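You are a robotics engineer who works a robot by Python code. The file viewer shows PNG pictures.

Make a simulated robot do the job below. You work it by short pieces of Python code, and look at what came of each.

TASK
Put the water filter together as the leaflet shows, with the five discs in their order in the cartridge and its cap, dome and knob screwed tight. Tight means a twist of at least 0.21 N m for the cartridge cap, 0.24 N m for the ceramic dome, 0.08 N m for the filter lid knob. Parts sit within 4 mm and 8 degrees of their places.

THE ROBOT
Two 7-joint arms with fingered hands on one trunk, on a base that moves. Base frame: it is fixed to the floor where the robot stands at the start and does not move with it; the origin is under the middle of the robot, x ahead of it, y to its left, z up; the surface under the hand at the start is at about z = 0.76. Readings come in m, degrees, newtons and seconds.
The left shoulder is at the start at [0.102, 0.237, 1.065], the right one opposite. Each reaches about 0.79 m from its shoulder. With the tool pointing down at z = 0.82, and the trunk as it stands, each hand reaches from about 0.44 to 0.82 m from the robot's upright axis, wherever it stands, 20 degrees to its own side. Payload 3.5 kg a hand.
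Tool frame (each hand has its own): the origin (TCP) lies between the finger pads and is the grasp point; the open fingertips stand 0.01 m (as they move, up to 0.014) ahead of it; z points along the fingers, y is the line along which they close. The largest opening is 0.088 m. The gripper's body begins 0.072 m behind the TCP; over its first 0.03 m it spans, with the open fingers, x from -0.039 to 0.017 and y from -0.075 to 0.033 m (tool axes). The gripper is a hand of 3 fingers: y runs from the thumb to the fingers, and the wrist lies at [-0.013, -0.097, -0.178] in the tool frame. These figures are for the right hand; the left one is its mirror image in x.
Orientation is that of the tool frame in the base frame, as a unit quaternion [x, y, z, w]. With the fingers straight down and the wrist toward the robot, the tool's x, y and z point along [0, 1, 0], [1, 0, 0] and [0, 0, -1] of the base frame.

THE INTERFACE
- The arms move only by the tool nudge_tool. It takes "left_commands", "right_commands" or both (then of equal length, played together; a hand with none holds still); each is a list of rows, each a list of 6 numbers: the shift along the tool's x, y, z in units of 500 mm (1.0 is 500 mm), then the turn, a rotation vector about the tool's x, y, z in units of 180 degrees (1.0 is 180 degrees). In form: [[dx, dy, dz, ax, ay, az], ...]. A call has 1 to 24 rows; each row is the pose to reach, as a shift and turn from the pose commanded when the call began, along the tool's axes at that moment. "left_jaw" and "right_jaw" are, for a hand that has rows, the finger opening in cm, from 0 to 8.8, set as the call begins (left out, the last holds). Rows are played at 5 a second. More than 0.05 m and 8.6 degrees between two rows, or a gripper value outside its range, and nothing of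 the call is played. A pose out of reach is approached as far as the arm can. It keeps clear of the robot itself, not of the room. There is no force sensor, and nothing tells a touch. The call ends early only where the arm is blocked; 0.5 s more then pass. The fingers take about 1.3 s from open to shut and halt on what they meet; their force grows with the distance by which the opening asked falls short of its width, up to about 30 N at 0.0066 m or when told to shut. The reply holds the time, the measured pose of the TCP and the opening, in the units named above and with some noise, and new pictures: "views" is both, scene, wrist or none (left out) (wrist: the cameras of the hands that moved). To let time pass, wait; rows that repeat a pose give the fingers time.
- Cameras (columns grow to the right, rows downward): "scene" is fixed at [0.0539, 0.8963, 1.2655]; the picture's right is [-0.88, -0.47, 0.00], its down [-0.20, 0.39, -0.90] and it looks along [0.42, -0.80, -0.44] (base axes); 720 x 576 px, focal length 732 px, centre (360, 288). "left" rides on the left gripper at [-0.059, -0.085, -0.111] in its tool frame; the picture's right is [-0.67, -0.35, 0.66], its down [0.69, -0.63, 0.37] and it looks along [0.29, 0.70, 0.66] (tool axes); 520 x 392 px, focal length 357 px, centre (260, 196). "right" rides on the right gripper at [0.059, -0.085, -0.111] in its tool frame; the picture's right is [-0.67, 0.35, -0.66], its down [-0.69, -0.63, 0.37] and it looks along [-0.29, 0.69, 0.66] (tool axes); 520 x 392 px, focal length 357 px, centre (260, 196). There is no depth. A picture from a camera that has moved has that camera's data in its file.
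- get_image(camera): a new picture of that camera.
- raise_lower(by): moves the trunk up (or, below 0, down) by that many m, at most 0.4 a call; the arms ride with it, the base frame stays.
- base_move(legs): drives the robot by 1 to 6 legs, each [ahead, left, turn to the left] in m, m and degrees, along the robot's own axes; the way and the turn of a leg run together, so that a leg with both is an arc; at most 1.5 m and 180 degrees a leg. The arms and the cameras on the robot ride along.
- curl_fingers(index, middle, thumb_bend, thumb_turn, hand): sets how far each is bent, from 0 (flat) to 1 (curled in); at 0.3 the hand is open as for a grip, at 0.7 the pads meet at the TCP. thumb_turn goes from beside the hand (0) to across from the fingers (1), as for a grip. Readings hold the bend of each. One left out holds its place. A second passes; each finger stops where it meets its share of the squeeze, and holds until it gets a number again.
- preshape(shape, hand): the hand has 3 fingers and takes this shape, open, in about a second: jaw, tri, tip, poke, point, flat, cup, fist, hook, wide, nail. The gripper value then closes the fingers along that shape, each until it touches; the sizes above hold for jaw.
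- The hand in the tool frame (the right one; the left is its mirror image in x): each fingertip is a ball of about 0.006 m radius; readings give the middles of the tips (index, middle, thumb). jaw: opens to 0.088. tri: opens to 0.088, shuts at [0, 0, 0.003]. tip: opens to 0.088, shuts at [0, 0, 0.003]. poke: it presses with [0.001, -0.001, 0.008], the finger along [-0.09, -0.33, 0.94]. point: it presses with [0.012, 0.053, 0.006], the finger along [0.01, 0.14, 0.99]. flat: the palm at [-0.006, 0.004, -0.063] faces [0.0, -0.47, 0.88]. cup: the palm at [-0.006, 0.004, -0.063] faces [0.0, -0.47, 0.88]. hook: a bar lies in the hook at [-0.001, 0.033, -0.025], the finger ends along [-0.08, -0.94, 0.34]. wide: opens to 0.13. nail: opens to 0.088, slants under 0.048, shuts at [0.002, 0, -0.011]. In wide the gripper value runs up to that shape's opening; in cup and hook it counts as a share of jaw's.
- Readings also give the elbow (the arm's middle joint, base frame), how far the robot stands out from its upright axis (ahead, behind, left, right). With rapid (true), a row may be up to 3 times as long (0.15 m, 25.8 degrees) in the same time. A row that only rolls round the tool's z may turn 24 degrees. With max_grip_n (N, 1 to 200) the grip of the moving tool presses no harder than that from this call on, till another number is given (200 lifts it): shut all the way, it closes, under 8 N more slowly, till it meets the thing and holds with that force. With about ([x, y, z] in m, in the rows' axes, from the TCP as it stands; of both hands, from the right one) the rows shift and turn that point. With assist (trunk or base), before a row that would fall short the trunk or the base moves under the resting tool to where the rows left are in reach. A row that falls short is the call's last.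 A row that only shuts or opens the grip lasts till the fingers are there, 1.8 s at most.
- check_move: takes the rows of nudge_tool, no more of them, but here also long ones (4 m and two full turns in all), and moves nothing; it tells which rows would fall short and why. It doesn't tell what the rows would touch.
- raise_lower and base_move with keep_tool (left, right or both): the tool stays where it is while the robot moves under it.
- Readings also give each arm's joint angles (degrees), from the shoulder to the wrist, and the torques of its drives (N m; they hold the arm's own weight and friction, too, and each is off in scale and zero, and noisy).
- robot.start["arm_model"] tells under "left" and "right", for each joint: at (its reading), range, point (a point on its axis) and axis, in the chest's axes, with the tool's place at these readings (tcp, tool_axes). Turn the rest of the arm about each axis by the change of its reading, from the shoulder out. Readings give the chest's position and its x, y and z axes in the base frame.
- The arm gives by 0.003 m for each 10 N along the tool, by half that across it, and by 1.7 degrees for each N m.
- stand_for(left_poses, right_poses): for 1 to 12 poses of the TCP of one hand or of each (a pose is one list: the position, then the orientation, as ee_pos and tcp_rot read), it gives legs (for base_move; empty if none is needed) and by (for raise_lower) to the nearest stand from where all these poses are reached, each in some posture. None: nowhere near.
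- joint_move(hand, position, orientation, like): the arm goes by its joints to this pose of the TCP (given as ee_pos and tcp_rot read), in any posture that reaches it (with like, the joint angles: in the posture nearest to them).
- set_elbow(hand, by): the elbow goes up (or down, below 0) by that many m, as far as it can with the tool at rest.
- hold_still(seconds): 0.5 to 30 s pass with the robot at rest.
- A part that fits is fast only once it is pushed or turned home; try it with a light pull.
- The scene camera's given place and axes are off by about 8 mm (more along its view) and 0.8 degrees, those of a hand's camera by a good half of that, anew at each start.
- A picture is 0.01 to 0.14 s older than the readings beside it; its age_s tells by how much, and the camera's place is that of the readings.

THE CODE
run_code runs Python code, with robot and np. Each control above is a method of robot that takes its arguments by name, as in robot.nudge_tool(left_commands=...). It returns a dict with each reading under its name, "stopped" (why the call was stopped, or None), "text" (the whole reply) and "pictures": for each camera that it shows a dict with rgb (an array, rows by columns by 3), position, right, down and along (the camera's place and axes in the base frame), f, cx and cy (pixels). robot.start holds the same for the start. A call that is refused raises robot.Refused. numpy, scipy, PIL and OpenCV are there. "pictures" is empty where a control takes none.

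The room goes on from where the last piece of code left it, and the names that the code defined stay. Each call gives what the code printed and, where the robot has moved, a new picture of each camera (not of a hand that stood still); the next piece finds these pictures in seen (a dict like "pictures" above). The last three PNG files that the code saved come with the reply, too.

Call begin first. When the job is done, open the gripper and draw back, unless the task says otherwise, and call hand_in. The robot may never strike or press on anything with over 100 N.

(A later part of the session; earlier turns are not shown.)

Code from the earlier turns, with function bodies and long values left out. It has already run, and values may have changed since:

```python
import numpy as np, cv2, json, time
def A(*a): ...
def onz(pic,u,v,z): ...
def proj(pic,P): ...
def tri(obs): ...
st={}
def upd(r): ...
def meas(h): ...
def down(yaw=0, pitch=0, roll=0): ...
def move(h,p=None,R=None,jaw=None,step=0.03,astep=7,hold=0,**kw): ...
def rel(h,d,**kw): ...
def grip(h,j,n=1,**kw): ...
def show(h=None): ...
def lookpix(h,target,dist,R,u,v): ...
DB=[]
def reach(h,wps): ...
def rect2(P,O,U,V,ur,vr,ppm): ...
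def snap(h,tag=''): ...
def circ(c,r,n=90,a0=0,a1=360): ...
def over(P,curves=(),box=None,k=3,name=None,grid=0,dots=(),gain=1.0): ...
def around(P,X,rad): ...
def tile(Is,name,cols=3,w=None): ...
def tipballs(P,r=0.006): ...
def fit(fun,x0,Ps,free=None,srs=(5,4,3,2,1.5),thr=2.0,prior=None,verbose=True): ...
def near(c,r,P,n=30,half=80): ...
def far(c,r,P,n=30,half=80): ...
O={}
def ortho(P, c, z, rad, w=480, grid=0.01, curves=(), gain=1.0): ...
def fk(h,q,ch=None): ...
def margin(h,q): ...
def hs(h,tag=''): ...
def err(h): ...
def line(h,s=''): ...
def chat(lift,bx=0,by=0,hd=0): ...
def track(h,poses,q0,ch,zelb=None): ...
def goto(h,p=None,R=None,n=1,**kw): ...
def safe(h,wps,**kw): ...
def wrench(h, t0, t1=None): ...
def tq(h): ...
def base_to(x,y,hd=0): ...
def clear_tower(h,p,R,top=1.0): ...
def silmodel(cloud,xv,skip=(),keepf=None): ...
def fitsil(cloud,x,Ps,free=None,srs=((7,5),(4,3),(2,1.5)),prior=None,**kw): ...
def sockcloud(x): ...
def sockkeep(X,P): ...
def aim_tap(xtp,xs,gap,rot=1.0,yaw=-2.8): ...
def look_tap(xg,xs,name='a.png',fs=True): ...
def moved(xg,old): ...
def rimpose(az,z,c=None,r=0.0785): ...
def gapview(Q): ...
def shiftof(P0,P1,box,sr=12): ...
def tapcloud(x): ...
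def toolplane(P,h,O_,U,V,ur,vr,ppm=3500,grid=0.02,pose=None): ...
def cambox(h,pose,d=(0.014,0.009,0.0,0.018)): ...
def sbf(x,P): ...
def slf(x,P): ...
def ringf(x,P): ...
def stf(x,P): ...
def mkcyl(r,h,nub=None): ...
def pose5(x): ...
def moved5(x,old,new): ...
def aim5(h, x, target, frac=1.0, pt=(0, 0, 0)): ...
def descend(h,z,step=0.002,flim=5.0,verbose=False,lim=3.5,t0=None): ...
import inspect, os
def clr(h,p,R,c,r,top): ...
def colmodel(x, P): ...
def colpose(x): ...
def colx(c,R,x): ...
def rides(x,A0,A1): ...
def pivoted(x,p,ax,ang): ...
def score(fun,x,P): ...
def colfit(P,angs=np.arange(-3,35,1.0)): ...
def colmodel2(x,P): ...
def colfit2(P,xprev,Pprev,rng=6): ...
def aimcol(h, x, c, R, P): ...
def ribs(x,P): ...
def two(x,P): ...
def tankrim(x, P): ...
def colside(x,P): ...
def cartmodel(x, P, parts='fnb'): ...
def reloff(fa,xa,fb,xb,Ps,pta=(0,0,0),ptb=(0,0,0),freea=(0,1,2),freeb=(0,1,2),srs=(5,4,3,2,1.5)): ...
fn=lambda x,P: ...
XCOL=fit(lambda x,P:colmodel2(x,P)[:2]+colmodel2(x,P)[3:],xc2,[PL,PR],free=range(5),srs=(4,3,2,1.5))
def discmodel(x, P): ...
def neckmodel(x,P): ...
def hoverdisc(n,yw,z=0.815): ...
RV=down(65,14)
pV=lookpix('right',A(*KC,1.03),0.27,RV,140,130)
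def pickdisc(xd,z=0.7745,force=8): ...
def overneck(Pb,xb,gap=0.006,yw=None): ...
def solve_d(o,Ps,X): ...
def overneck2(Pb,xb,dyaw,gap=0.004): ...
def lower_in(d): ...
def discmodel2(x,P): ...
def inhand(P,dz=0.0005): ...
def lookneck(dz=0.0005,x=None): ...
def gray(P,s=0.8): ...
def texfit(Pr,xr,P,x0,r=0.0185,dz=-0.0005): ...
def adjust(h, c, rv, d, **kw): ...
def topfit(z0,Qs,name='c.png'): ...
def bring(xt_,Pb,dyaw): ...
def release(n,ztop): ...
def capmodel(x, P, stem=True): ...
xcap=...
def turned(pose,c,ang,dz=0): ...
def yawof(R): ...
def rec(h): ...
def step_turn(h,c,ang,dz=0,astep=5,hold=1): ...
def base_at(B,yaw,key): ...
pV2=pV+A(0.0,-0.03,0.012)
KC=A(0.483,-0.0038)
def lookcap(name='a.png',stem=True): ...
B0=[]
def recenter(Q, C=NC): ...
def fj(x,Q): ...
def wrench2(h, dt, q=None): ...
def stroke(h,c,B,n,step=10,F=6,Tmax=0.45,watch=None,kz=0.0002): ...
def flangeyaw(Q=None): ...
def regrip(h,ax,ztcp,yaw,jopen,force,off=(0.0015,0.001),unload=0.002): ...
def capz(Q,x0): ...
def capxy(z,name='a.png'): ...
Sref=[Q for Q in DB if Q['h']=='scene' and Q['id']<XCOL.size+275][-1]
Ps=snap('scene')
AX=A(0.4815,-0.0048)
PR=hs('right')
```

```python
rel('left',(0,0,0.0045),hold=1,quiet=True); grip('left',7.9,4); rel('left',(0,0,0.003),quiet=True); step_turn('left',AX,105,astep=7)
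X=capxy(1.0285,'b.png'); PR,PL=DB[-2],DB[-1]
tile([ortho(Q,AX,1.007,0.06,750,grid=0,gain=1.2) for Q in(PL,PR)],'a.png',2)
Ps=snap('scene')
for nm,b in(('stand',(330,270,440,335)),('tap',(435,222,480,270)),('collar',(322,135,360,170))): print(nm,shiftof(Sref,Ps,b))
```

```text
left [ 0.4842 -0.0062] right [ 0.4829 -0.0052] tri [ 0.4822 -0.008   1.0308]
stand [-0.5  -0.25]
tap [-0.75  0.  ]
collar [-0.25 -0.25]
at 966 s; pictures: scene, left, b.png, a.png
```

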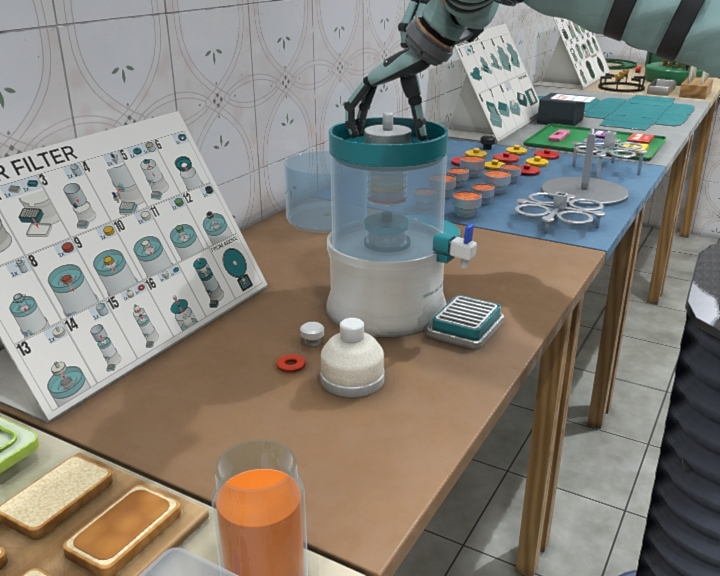

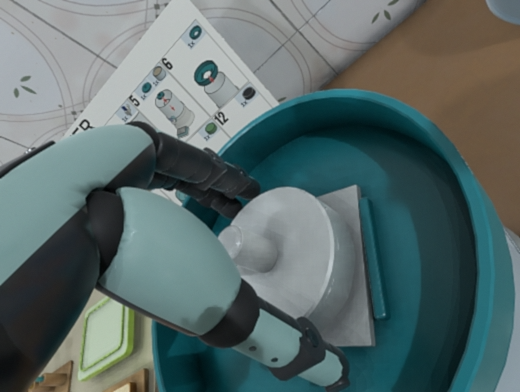

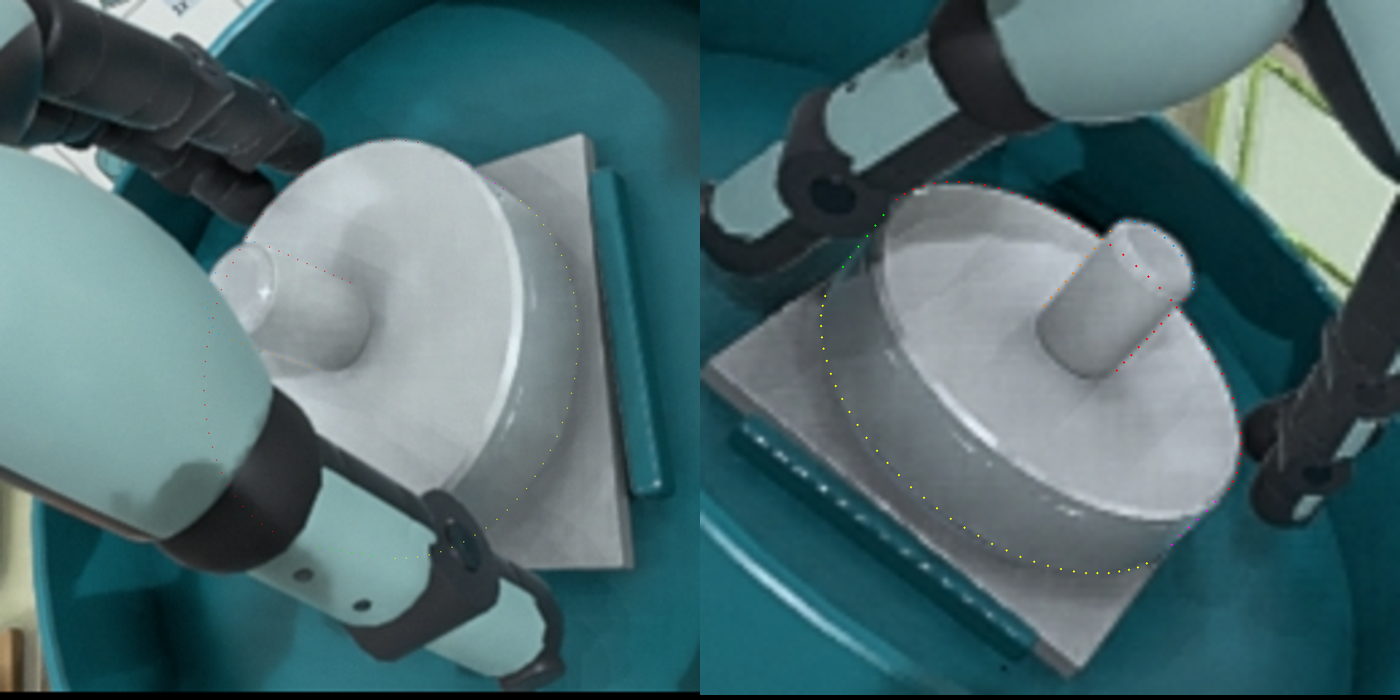

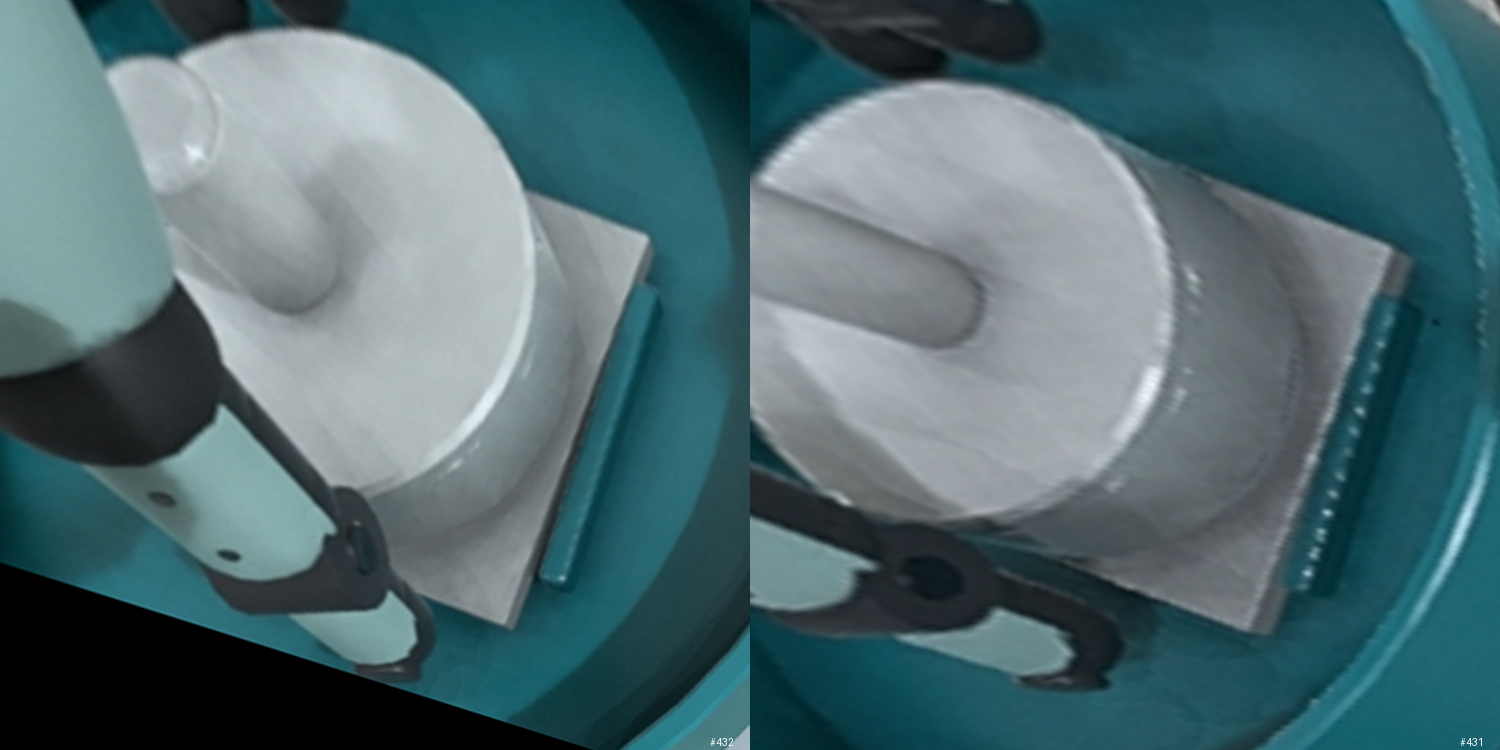

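```python
open('lib19.py','a').write('''
from scipy.spatial import cKDTree
def boxcloud(lo,hi,s=0.006):
    g=[np.linspace(a,b,max(2,int((b-a)/s)+1)) for a,b in zip(lo,hi)]; return np.array(np.meshgrid(*g)).reshape(3,-1).T
def handcloud(h,w):
    yt=w/2; C=[boxcloud((-0.039,-0.075,-0.105),(0.017,0.033,-0.072)),boxcloud((-0.024,0.012,-0.072),(0.02,max(0.042,yt+0.02),-0.025)),boxcloud((-0.017,yt,-0.025),(0.013,max(0.034,yt+0.018),0.012)),
       boxcloud((-0.012,-max(0.045,yt+0.016),-0.072),(0.012,-min(yt,0.02),-0.02)),boxcloud((-0.009,-yt-0.016,-0.02),(0.009,-yt,0.012)),boxcloud((0.04,-0.105,-0.135),(0.08,-0.065,-0.1)),boxcloud((-0.05,-0.135,-0.21),(0.03,-0.04,-0.105))]
    C=np.vstack(C); return C*[-1,1,1] if h=='left' else C
def gap2(Tl,wl,Tr,wr):
    a=Tl[0]+Tl[1].apply(handcloud('left',wl)); b=Tr[0]+Tr[1].apply(handcloud('right',wr)); return cKDTree(a).query(b)[0].min()
def pinch(az,z,c,pit=18,r=0.078): return A(c[0]+r*np.cos(np.radians(az)),c[1]+r*np.sin(np.radians(az)),z),down(az-180,pit)
''');exec(open('lib19.py').read())
AX=A(0.4828,-0.0058)
for pit in(18,28):
  for az in(-114,-100,-90):
    print(pit,az,[(y,int(1000*gap2((A(*AX,1.024),down(y)),0.07,pinch(az,1.0165,AX,pit),0.004))) for y in(20,10,0,-10,-20,-30,-40,-50)])
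```

```text
18 -114 [(20, 1), (10, 1), (0, 10), (-10, 26), (-20, 26), (-30, 23), (-40, 17), (-50, 10)]
18 -100 [(20, 3), (10, 17), (0, 28), (-10, 25), (-20, 21), (-30, 15), (-40, 8), (-50, 2)]
18 -90 [(20, 17), (10, 28), (0, 25), (-10, 21), (-20, 15), (-30, 8), (-40, 2), (-50, 2)]
28 -114 [(20, 1), (10, 2), (0, 9), (-10, 27), (-20, 33), (-30, 29), (-40, 24), (-50, 17)]
28 -100 [(20, 2), (10, 16), (0, 33), (-10, 32), (-20, 27), (-30, 21), (-40, 13), (-50, 6)]
28 -90 [(20, 16), (10, 33), (0, 32), (-10, 27), (-20, 21), (-30, 13), (-40, 6), (-50, 3)]
at 966 s; pictures: none, as the robot has not moved
```

```python
step_turn('left',AX,-30,astep=7)
PR=hs('right'); xcl=fit(lambda x,P:colmodel2(x,P)[:2],A(*AX,*XCOL[2:]),[PR,hs('left')],free=[0,1],srs=(4,3,2,1.5)); CCc=xcl[:2].copy()
p,R=pinch(-114,1.0165,CCc,17,0.078)
print(reach('right',[(p+A(0,-0.01,0.05),R),(p,R)]))
safe('right',[(p+A(0,-0.012,0.05),R)],jaw=2.6); goto('right',p+A(0,0,0.028),R,step=0.012)
Q1=hs('right')
descend('right',1.0165,step=0.004,flim=4,verbose=True)
Q2=hs('right'); tile([over(Q,[circ((*CCc,1.0274),0.0802),circ((*CCc,1.0274),0.0767)]+tipballs(Q),None,2) for Q in(Q1,Q2)],'a.png',2,800)
```

```text
n 172 med 0.62 [ 0.4829 -0.0069  1.0274  0.0273 -0.4848 -3.4742  0.0802  0.0767  0.0272  0.0286  0.0367  0.025   0.0043  0.0001  0.028 ]
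(True, 'every row is in reach\nright fingertips at the last pose, as now bent (base frame): [[0.453, -0.06, 1.019], [0.466, -0.066, 1.02], [0.445, -0.091, 1.01]]')
  z 1.0405 m 1.0418 e [-0.1  0.2  1.3] a [-0.02  0.21 -0.02] F [-0. -0. -0.] w 0.0237
  z 1.0365 m 1.0375 e [-0.5  0.5  1. ] a [-0.02  0.21 -0.02] F [ 0.7  0.7 -0.4] w 0.0237
  z 1.0325 m 1.0340 e [-0.3  0.1  1.5] a [-0.02  0.21 -0.02] F [-0.1 -1.1  0.5] w 0.0237
  z 1.0285 m 1.0296 e [-1.1  0.2  1.1] a [-0.02  0.21 -0.02] F [-0.2 -0.2 -0.2] w 0.0237
  z 1.0245 m 1.0250 e [-0.9  1.7  0.5] a [ 0.01  0.32 -0.01] F [-0.8 -1.   0. ] w 0.0237
  z 1.0205 m 1.0210 e [-1.4  0.2  0.5] a [-0.02  0.21 -0.02] F [-0.1 -0.5  0.5] w 0.0237
  z 1.0165 m 1.0180 e [-1.4  0.6  1.5] a [-0.02  0.21 -0.02] F [2.5 0.5 0.2] w 0.0237
at 973 s; pictures: scene, right, left, a.png
```

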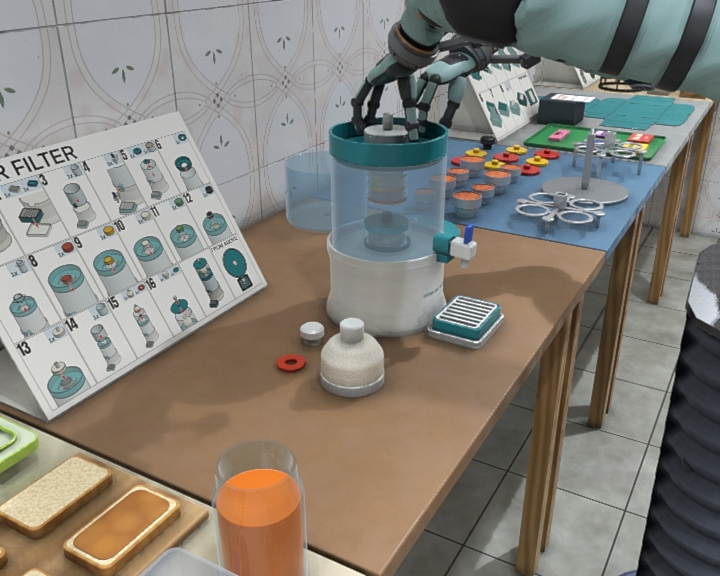

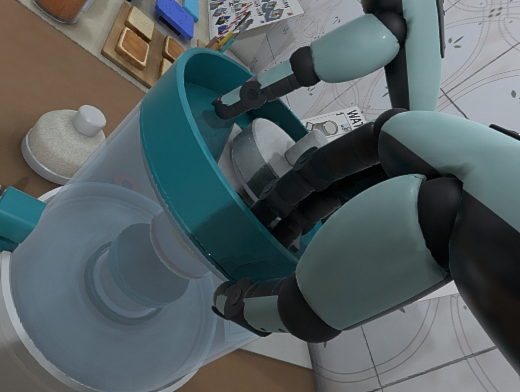

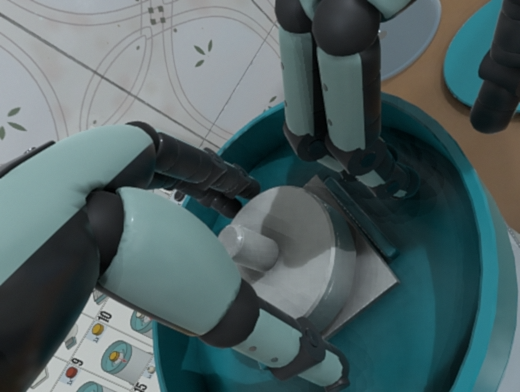

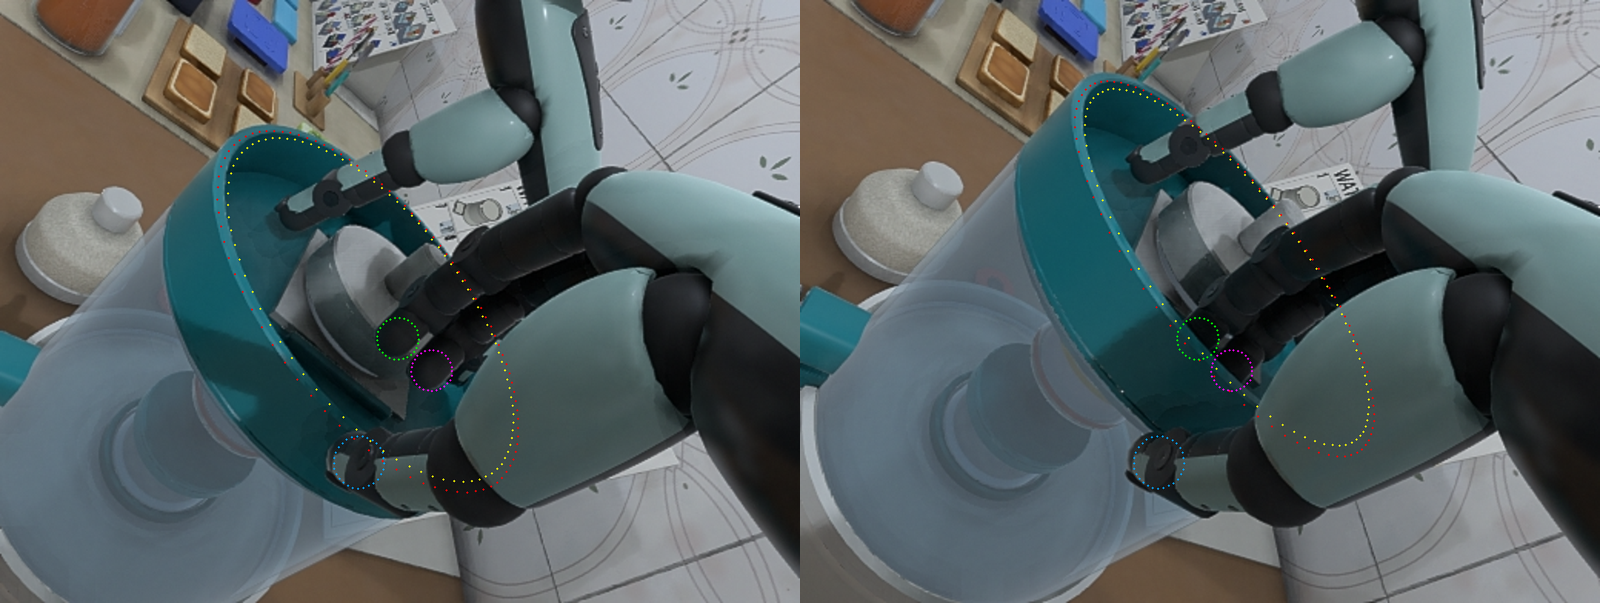

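```python
tR=tq('right'); S_a=snap('scene')
grip('right',0,2,max_grip_n=25); print(st['right_fingertips'],wrench('right',tR).round(2))
CCc=A(0.4818,-0.0052)
for i in range(3):
    step_turn('right',CCc,4.8,dz=-0.0002,astep=2.5); print(wrench('right',tR).round(2),err('right')[0].round(1))
PL=hs('left'); Ps=snap('scene')
for nm,b in(('stand',(330,270,440,335)),('tap',(435,222,480,270)),('collar',(322,135,350,170))): print(nm,shiftof(Sref,Ps,b))
tile([ortho(PL,AX,1.007,0.06,750,grid=0,gain=1.2),over(Ps,[],(310,90,470,190),6).resize((1200,750))],'a.png',2)
```

```text
[[0.0049, 0.0044, 0.0034], [-0.0059, 0.0035, 0.0033], [-0.0005, -0.006, 0.002]] [-2.8  -2.18 -2.89  0.35 -0.38 -0.22]
[-3.78 -2.24 -2.83  0.22 -0.36 -0.3 ] [-0.6  0.6  2.2]
[-0.52 -0.88 -2.18 -0.04  0.18  0.12] [-0.8  1.3  0.5]
[-0.07 -1.21 -2.47  0.06  0.08  0.13] [-2.8  0.7  1.2]
stand [-0.25  0.  ]
tap [-1.   -0.25]
collar [-1.75 -0.25]
at 978 s; pictures: scene, right
```

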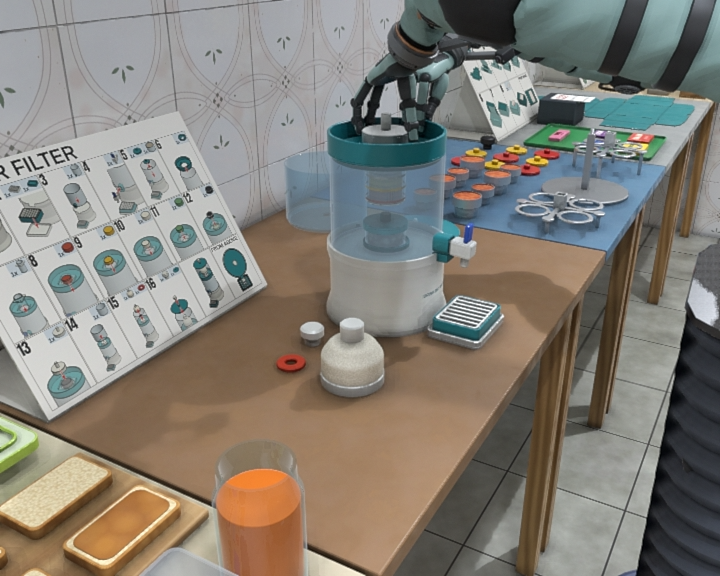

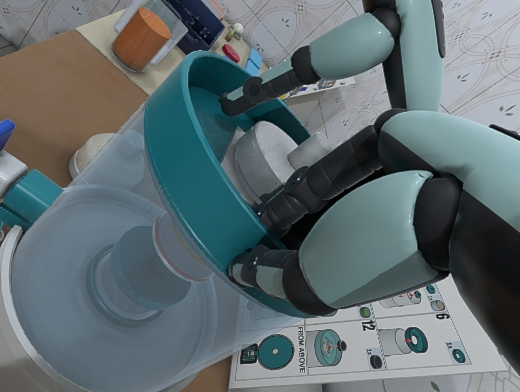

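View /workdir/runs/start0/a.png

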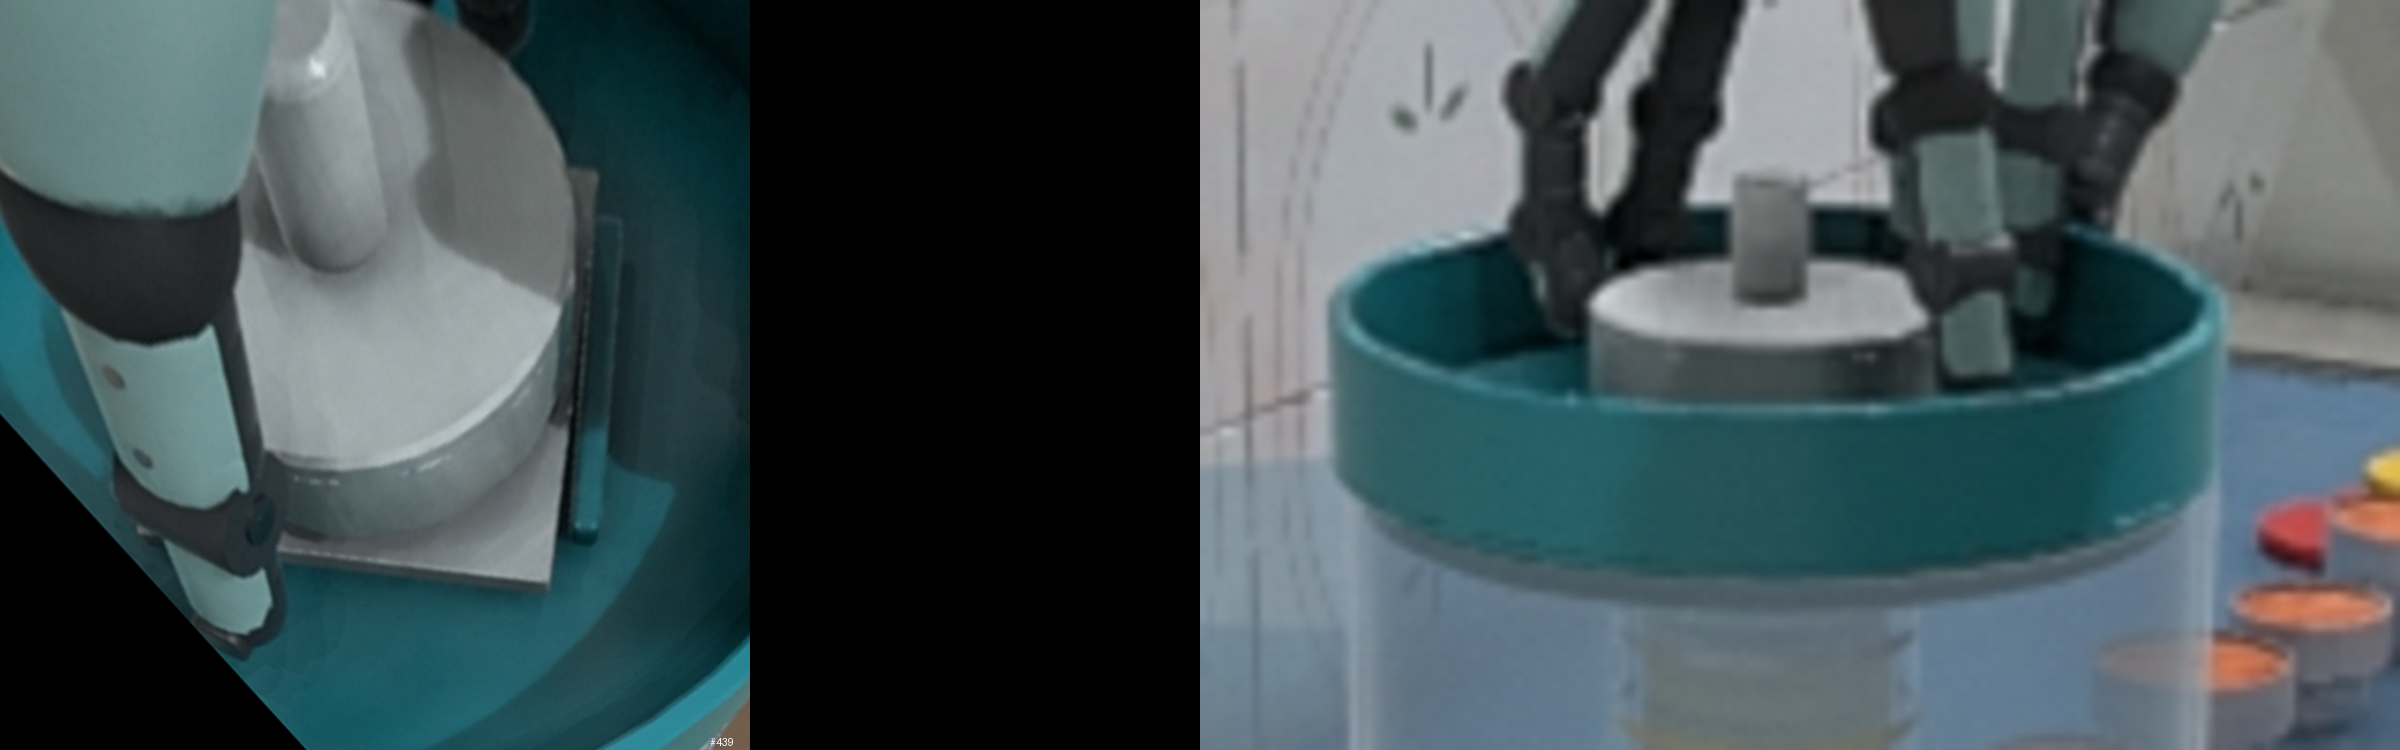

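```python
rel('right',(-0.0018,-0.0008,-0.0018),hold=2,quiet=True); print(wrench('right',tR).round(2),err('right')[0].round(1))
step_turn('left',AX,23,astep=7)
PL=hs('left'); Ps=snap('scene')
for nm,b in(('stand',(330,270,440,335)),('tap',(435,222,480,270)),('collar',(322,135,350,170))): print(nm,shiftof(Sref,Ps,b))
best=max(((score(capmodel,A(AX[0]+dx,AX[1]+dy,1.030,0,0,0,*xcap[6:]),PL),dx,dy) for dx in np.arange(-.005,.0051,.001) for dy in np.arange(-.005,.0051,.001)))
xc_=fit(capmodel,A(AX[0]+best[1],AX[1]+best[2],1.030,0,0,0,*xcap[6:]),[PL],free=[0,1],srs=(2,1.5))
over(PL,capmodel(xc_,PL)+tipballs(PL),None,2,'a.png')
```

```text
[-5.08 -1.08  2.06  0.46 -0.91 -1.01] [-1.3  1.   1.4]
stand [-0.5  -0.25]
tap [-0.75 -0.25]
collar [-1.   -0.25]
   n 55 med 0.34 [ 0.4844 -0.0044  1.03    0.      0.      0.      0.0319  0.0162  0.0071  0.022 ]
at 980 s; pictures: scene, left, a.png
```

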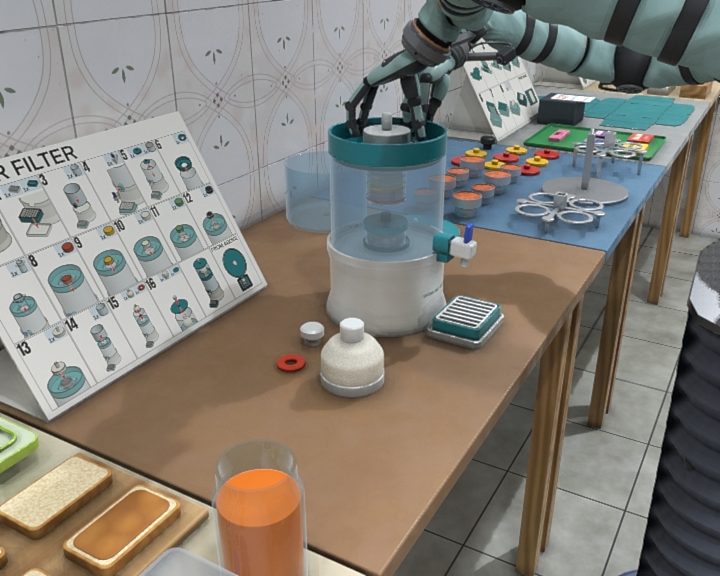

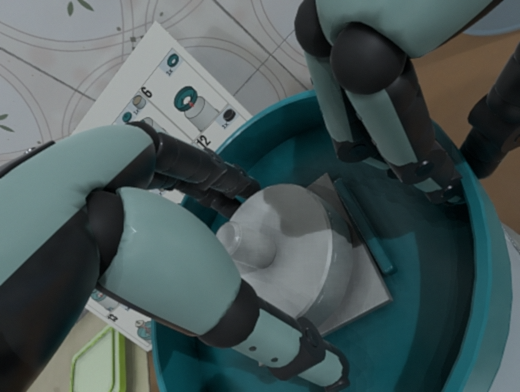

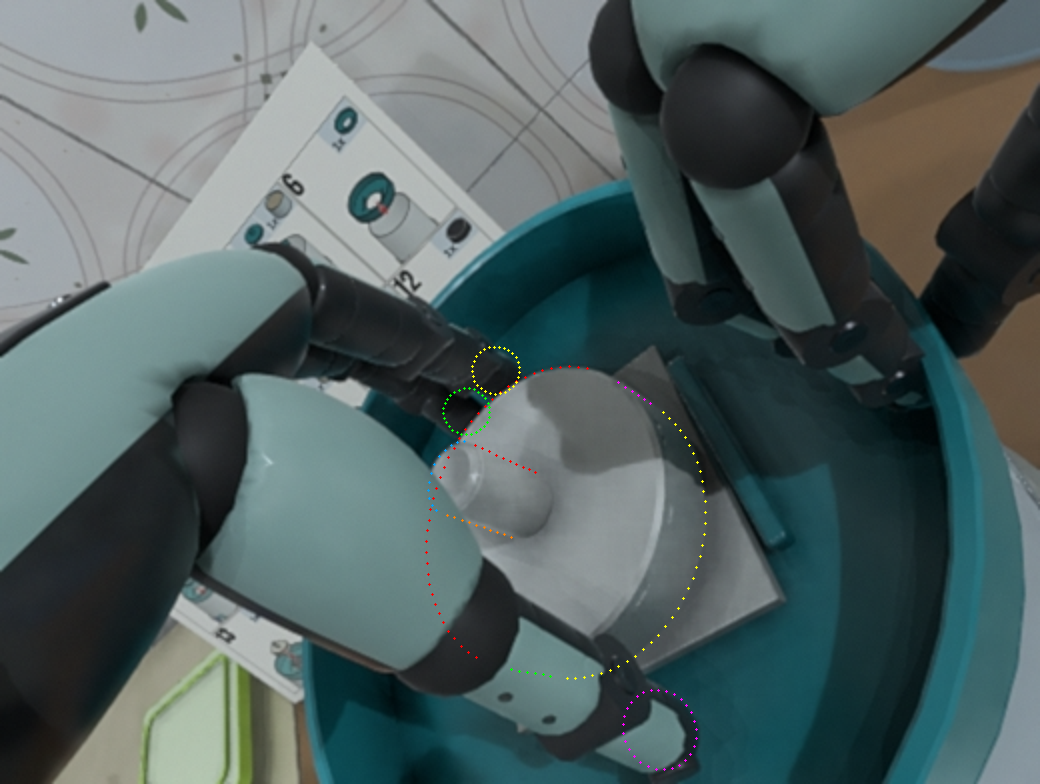

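```python
AX=A(0.4836,-0.0047)
pose=lambda y,z:(A(AX[0],AX[1],z)-down(y).apply([0.0015,0.001,0]),down(y))
move('left',*pose(5,1.0245),quiet=True,astep=3); move('left',*pose(2,1.0245),quiet=True,hold=2); line('left')
tL0=tq('left'); aL0=err('left')[1]; y00=2
grip('left',0,3,max_grip_n=30); print(st['left_grip_width'],wrench2('left',tq('left')-tL0).round(2))
rel('left',(0,0,-0.0025),hold=1,quiet=True)
tR1=tq('right')
def ribyaw(Q):
    im,mk,X=rect2(Q,A(*AX,1.0072),A(1,0,0),A(0,1,0),(-0.022,0.022),(-0.048,-0.028),5000); g=cv2.GaussianBlur(im.astype(np.float32).sum(2),(0,0),2)
    gx,gy=cv2.Sobel(g,cv2.CV_32F,1,0),cv2.Sobel(g,cv2.CV_32F,0,1); w=(gx**2+gy**2); a=np.degrees(np.arctan2(gx,gy)); a=(a+90)%180-90; m=abs(a)<30
    return np.sum(a[m]*w[m])/np.sum(w[m])
def tighten(n,step=3,Tmax=0.36,F=7):
    dz=0
    for i in range(n):
        r=step_turn('left',AX,-step,dz); r_=rec('left'); dt=r_['tq']-base_at(B0,r_['yaw'],'tq'); W=wrench2('left',dt); WR=wrench('right',tR1)
        TR=np.cross(meas('right')[0]-A(*AX,0),WR[:3])[2]+WR[5]; Q=hs('left')
        print('%6.1f'%r_['yaw'],'z %.4f'%r_['z'],'F',W[:3].round(1),'Tz %.2f'%W[5],'dt7 %.2f'%dt[6],'az %.2f'%r_['a'][2],'| right F',WR[:3].round(1),'T axis %.2f'%TR,'e',err('right')[0].round(1),'rib %.1f'%ribyaw(Q))
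        dz=float(np.clip((W[2]-F)*0.0002,-0.0006,0.0006))
        if r['stopped'] or W[5]>Tmax or -dt[6]/0.8>Tmax+0.08: print('STOP'); break
tighten(8)
```

```text
l cmd [ 0.4827 -0.0062  1.0245] e [ 1.2  0.1 -0.7] a [ 0.08  0.08 -0.06] w 0.0804 tq [16.88, 3.29, 7.84, -2.6, -0.32, -0.03, 0.0]
0.0506 [ 0.29  0.68 -1.22 -0.03  0.05 -0.02]
  -1.0 z 1.0233 F [-2.   1.5  4.5] Tz 0.15 dt7 -0.07 az 0.35 | right F [ 0.5 -0.4  0. ] T axis 0.33 e [-0.6  0.4  2.4] rib -3.7
  -4.0 z 1.0224 F [0.9 1.3 4.3] Tz 0.20 dt7 -0.12 az 0.27 | right F [-1.  -0.7  0.5] T axis 0.44 e [-0.5  1.5  1.1] rib -4.2
  -7.0 z 1.0223 F [1.6 2.  3.2] Tz 0.22 dt7 -0.15 az 0.68 | right F [ 1.8 -0.1  0.6] T axis 1.12 e [-0.4  1.5  1.1] rib -4.3
 -10.0 z 1.0222 F [1.8 2.5 6.4] Tz 0.26 dt7 -0.16 az 0.83 | right F [-4.5 -2.2 -0.6] T axis -0.31 e [-0.6  1.4  1.1] rib -5.1
 -13.0 z 1.0224 F [2.4 2.3 2.7] Tz 0.35 dt7 -0.25 az 0.82 | right F [-1.  -0.   0.2] T axis 0.57 e [-0.6  1.5  1.1] rib -5.4
 -16.0 z 1.0221 F [1.3 1.  7.5] Tz 0.44 dt7 -0.36 az 1.30 | right F [-1.5 -0.1  0.4] T axis 0.44 e [-0.7  1.5  1.1] rib -5.2
STOP
at 988 s; pictures: scene, left
```

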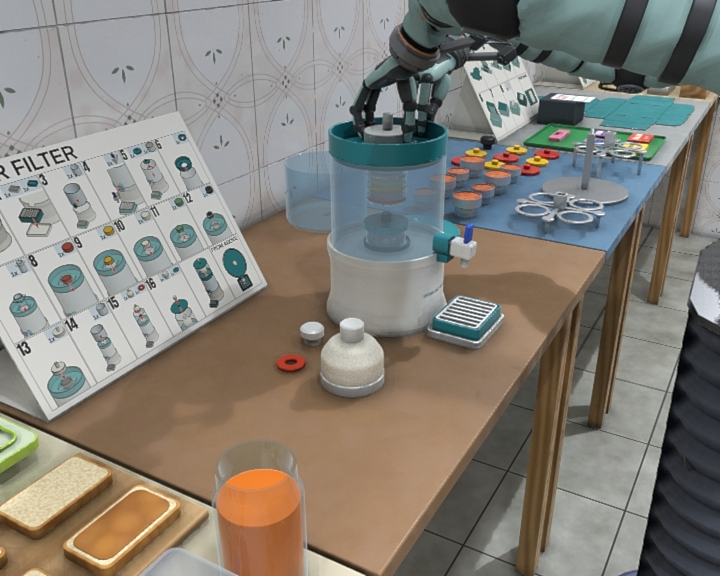

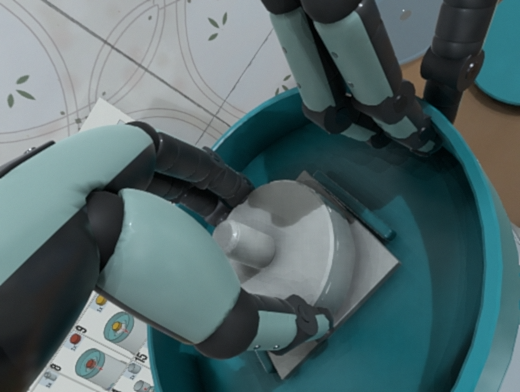

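```python
upd(robot.hold_still(seconds=1.5)); r_=rec('left'); dt=r_['tq']-base_at(B0,r_['yaw'],'tq'); print('held',wrench2('left',dt).round(2),dt[6].round(2),r_['a'])
step_turn('left',AX,1.0,dz=0.002); grip('left',7.9,4); line('left')
rel('left',(0,0,0.05),step=0.012,quiet=True)
safe('left',[(A(0.52,0.14,1.12),down(-50))])
step_turn('right',CCc,1.2,astep=2.5)
grip('right',1.2,3); grip('right',2.8,3); rel('right',(0,0,0.045),step=0.012,quiet=True)
safe('right',[(pV2,RV)]); goto('right',pV,RV)
RL=down(-70); pL=lookpix('left',A(*AX,1.02),0.25,RL,385,140); print(pL,clear_tower('left',pL,RL,1.05)); goto('left',pL,RL)
X=capxy(1.030,'b.png'); PR,PL=DB[-2],DB[-1]; Ps=snap('scene')
XCOL=fit(lambda x,P:colmodel2(x,P)[:2]+colmodel2(x,P)[3:],A(0.482,-0.005,*XCOL[2:]),[PL,PR],free=range(5),srs=(4,3,2,1.5)); print('rib',ribyaw(PR))
for nm,b in(('stand',(330,270,440,335)),('tap',(435,222,480,270)),('collar',(322,135,350,170))): print(nm,shiftof(Sref,Ps,b))
```

```text
held [1.62 0.88 6.94 0.04 0.03 0.48] -0.39 [0.1141 0.2296 1.3679]
 l cmd [ 0.4822 -0.0059  1.0216] e [0.5 1.9 0.4] a [ 0.23 -0.11  0.05] w 0.0771 tq [17.2, 2.8, 8.26, -1.94, -0.26, 0.04, -0.01]
[0.527  0.0884 1.1031] 0.04308868074265515
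left [ 0.485  -0.0047] right [ 0.4844 -0.0072] tri [ 0.4851 -0.0056  1.0289]
   n 386 med 0.25 [ 0.4837 -0.0055  1.0286  0.1043 -0.0271 -3.4742  0.0802  0.0767  0.0272  0.0286  0.0367  0.025   0.0043  0.0001  0.028 ]
rib -5.4595523
stand [0. 0.]
tap [-0.5 -0.5]
collar [-1.  -0.5]
at 1006 s; pictures: scene, right, left, b.png
```

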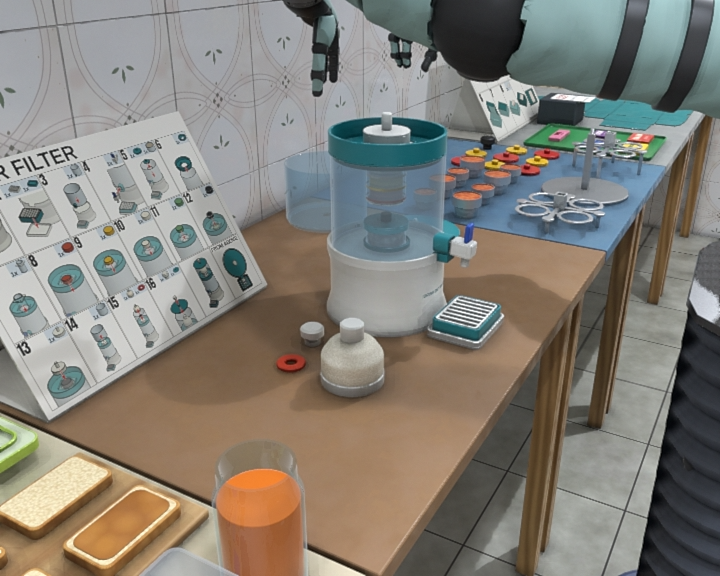

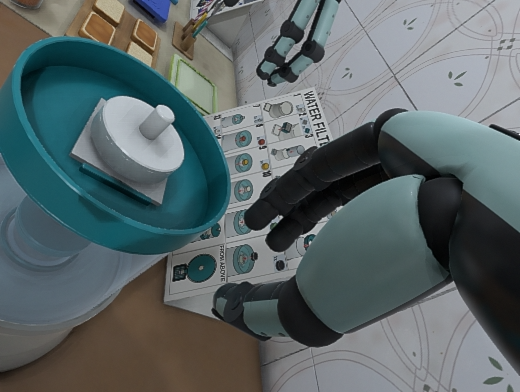

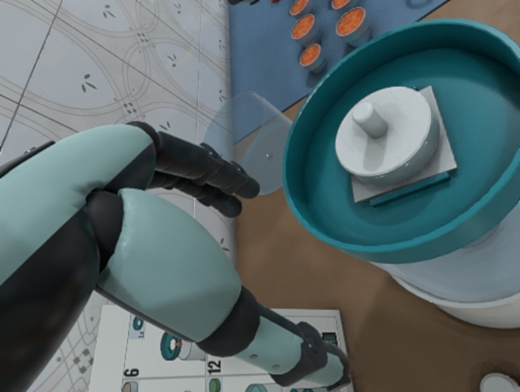

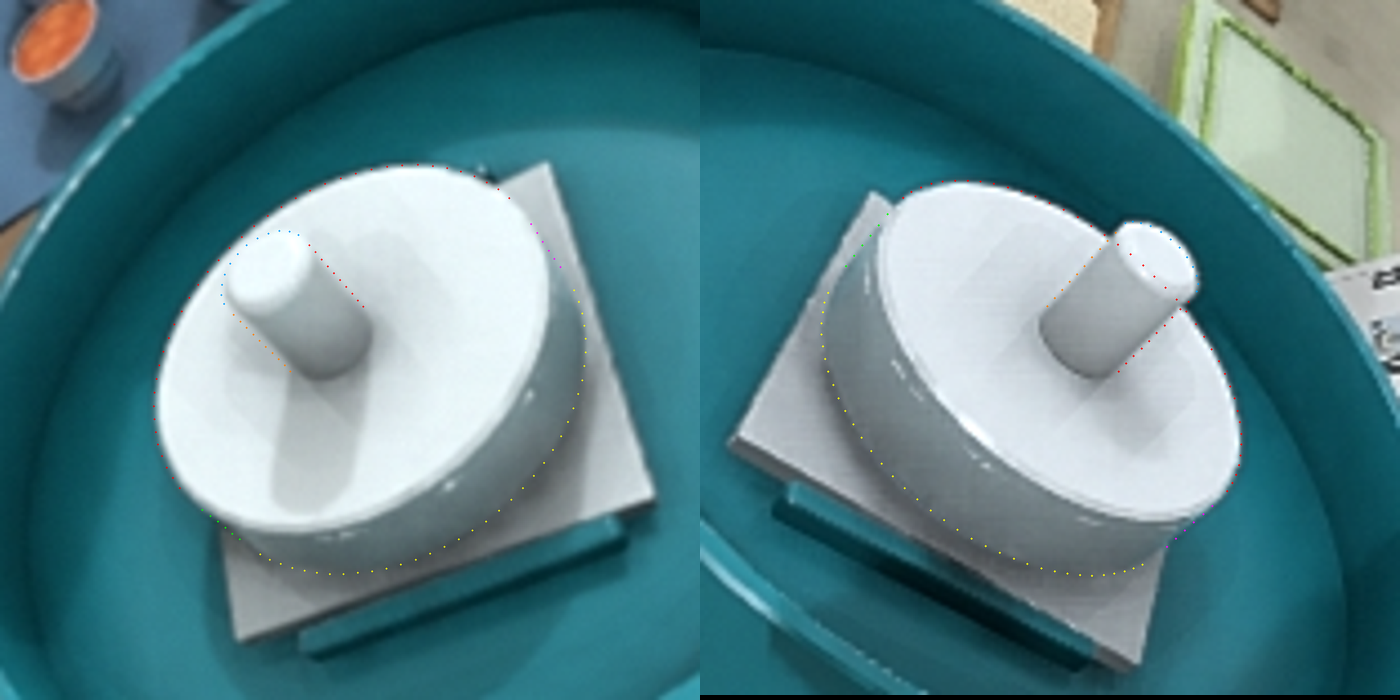

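```python
STEM=A(0.485,-0.0056); UC=A(0.7537,-0.3012)
for lift,bx,by in[(0.08,-0.05,-0.08),(0.08,-0.02,-0.1),(0.12,-0.02,-0.1),(0.15,0.0,-0.1),(0.12,-0.04,-0.14)]:
    ch=chat(lift,bx,by)
    for az in(-150,-135):
        poses=[pinch(az,0.93,UC,18),pinch(az,0.853,UC,18),pinch(az,0.89,UC,21),pinch(az,1.0,A(0.68,-0.22),21),pinch(az,1.165,A(0.66,-0.18),21),pinch(az,1.165,STEM,21),pinch(az,1.115,STEM,21)]
        t=track('right',poses,st['right_joint angles'],ch,zelb=1.0)
        print(lift,bx,by,az,None if t is None else ([(int(margin('right',q).min()),int(margin('right',q).argmin())+1) for q in t],fk('right',t[1],ch)[2][3].round(2)))
Ps=snap('scene'); print(onz(Ps,588,192,0.765),'pole base'); print(O['utank'])
```

```text
0.08 -0.05 -0.08 -150 ([(46, 4), (33, 4), (43, 4), (56, 4), (55, 4), (24, 4), (21, 4)], array([ 0.29, -0.43,  1.06]))
0.08 -0.05 -0.08 -135 None
0.08 -0.02 -0.1 -150 ([(61, 5), (52, 5), (56, 5), (47, 4), (47, 4), (22, 4), (18, 4)], array([ 0.3 , -0.49,  1.08]))
0.08 -0.02 -0.1 -135 ([(36, 4), (13, 4), (31, 4), (59, 5), (58, 4), (23, 4), (20, 4)], array([ 0.33, -0.41,  1.06]))
0.12 -0.02 -0.1 -150 ([(51, 4), (36, 4), (47, 4), (52, 4), (47, 4), (21, 4), (19, 4)], array([ 0.29, -0.45,  1.07]))
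0.12 -0.02 -0.1 -135 None
0.15 0.0 -0.1 -150 ([(53, 4), (35, 4), (47, 4), (51, 4), (43, 4), (17, 4), (17, 4)], array([ 0.29, -0.44,  1.08]))
0.15 0.0 -0.1 -135 None
0.12 -0.04 -0.14 -150 ([(43, 4), (21, 4), (38, 4), (58, 4), (54, 4), (30, 4), (28, 4)], array([ 0.29, -0.43,  1.08]))
0.12 -0.04 -0.14 -135 None
[ 0.3224 -0.6888  0.765 ] pole base
[ 0.7537 -0.3012  0.0775  0.8769  0.0739  0.7586  0.0077  0.7688]
at 1006 s; pictures: none, as the robot has not moved
```

```python
safe('left',[(A(0.47,0.22,1.14),down(-50)),(A(0.42,0.32,1.14),down(-40))])
base_to(-0.04,-0.10,0.2)
p,R=pinch(-150,0.853,UC,17,0.0778)
safe('right',[(A(0.64,-0.34,1.0),down(30,5))],jaw=3.0); goto('right',A(0.70,-0.37,0.96),down(30,0)); U0=hs('right')
goto('right',p+A(0,0,0.05),R,step=0.02); U1=hs('right'); show('right')
open('lib20.py','w').write('''
def tankmodel(x,P,parts='rsbh'): # cx cy zrim rx ry yaw | ro wallH rhole floorD
    c,R=colpose(x); ro,wh,rh,fd=x[6:10]; cam=R.inv().apply(P['position']-c); Q={'position':cam}; a=np.arctan2(cam[1],cam[0]); D=np.hypot(cam[0],cam[1]); out=[]
    if 'r' in parts: out.append(far((0,0,0),ro,Q,70,100))
    if 's' in parts and D>ro*1.05:
        for s_ in(-1,1):
            b=a+s_*np.arccos(ro/D); e_=A(np.cos(b),np.sin(b),0)*ro; out.append(np.linspace(e_-A(0,0,0.005),e_-A(0,0,wh-0.005),30))
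    if 'b' in parts and D>ro*1.05: out.append(near((0,0,-wh),ro,Q,40,60))
    if 'h' in parts: out.append(circ((0,0,-fd),rh,24))
    return [c+R.apply(o) for o in out]
''');exec(open('lib20.py').read())
xu=A(*UC,0.8769,0,0,0,0.0785,0.110,0.0077,0.108)
tile([over(Q,tankmodel(xu,Q)+tipballs(Q),None,2,gain=1.2) for Q in(U0,U1)],'a.png',2,950)
```

```text
base [-0.0361, -0.1006, 0.3]
right p [ 0.6865 -0.3385  0.9023] err mm [ 0.1768  1.6    -0.7   ] aerr [ 0.01 -0.01 -0.08] w 0.0288 q [65.9, 45.9, -47.5, 54.7, 97.8, -41.5, -11.5] elb [0.2836, -0.4805, 1.0631]
at 1017 s; pictures: scene, right, left, a.png
```

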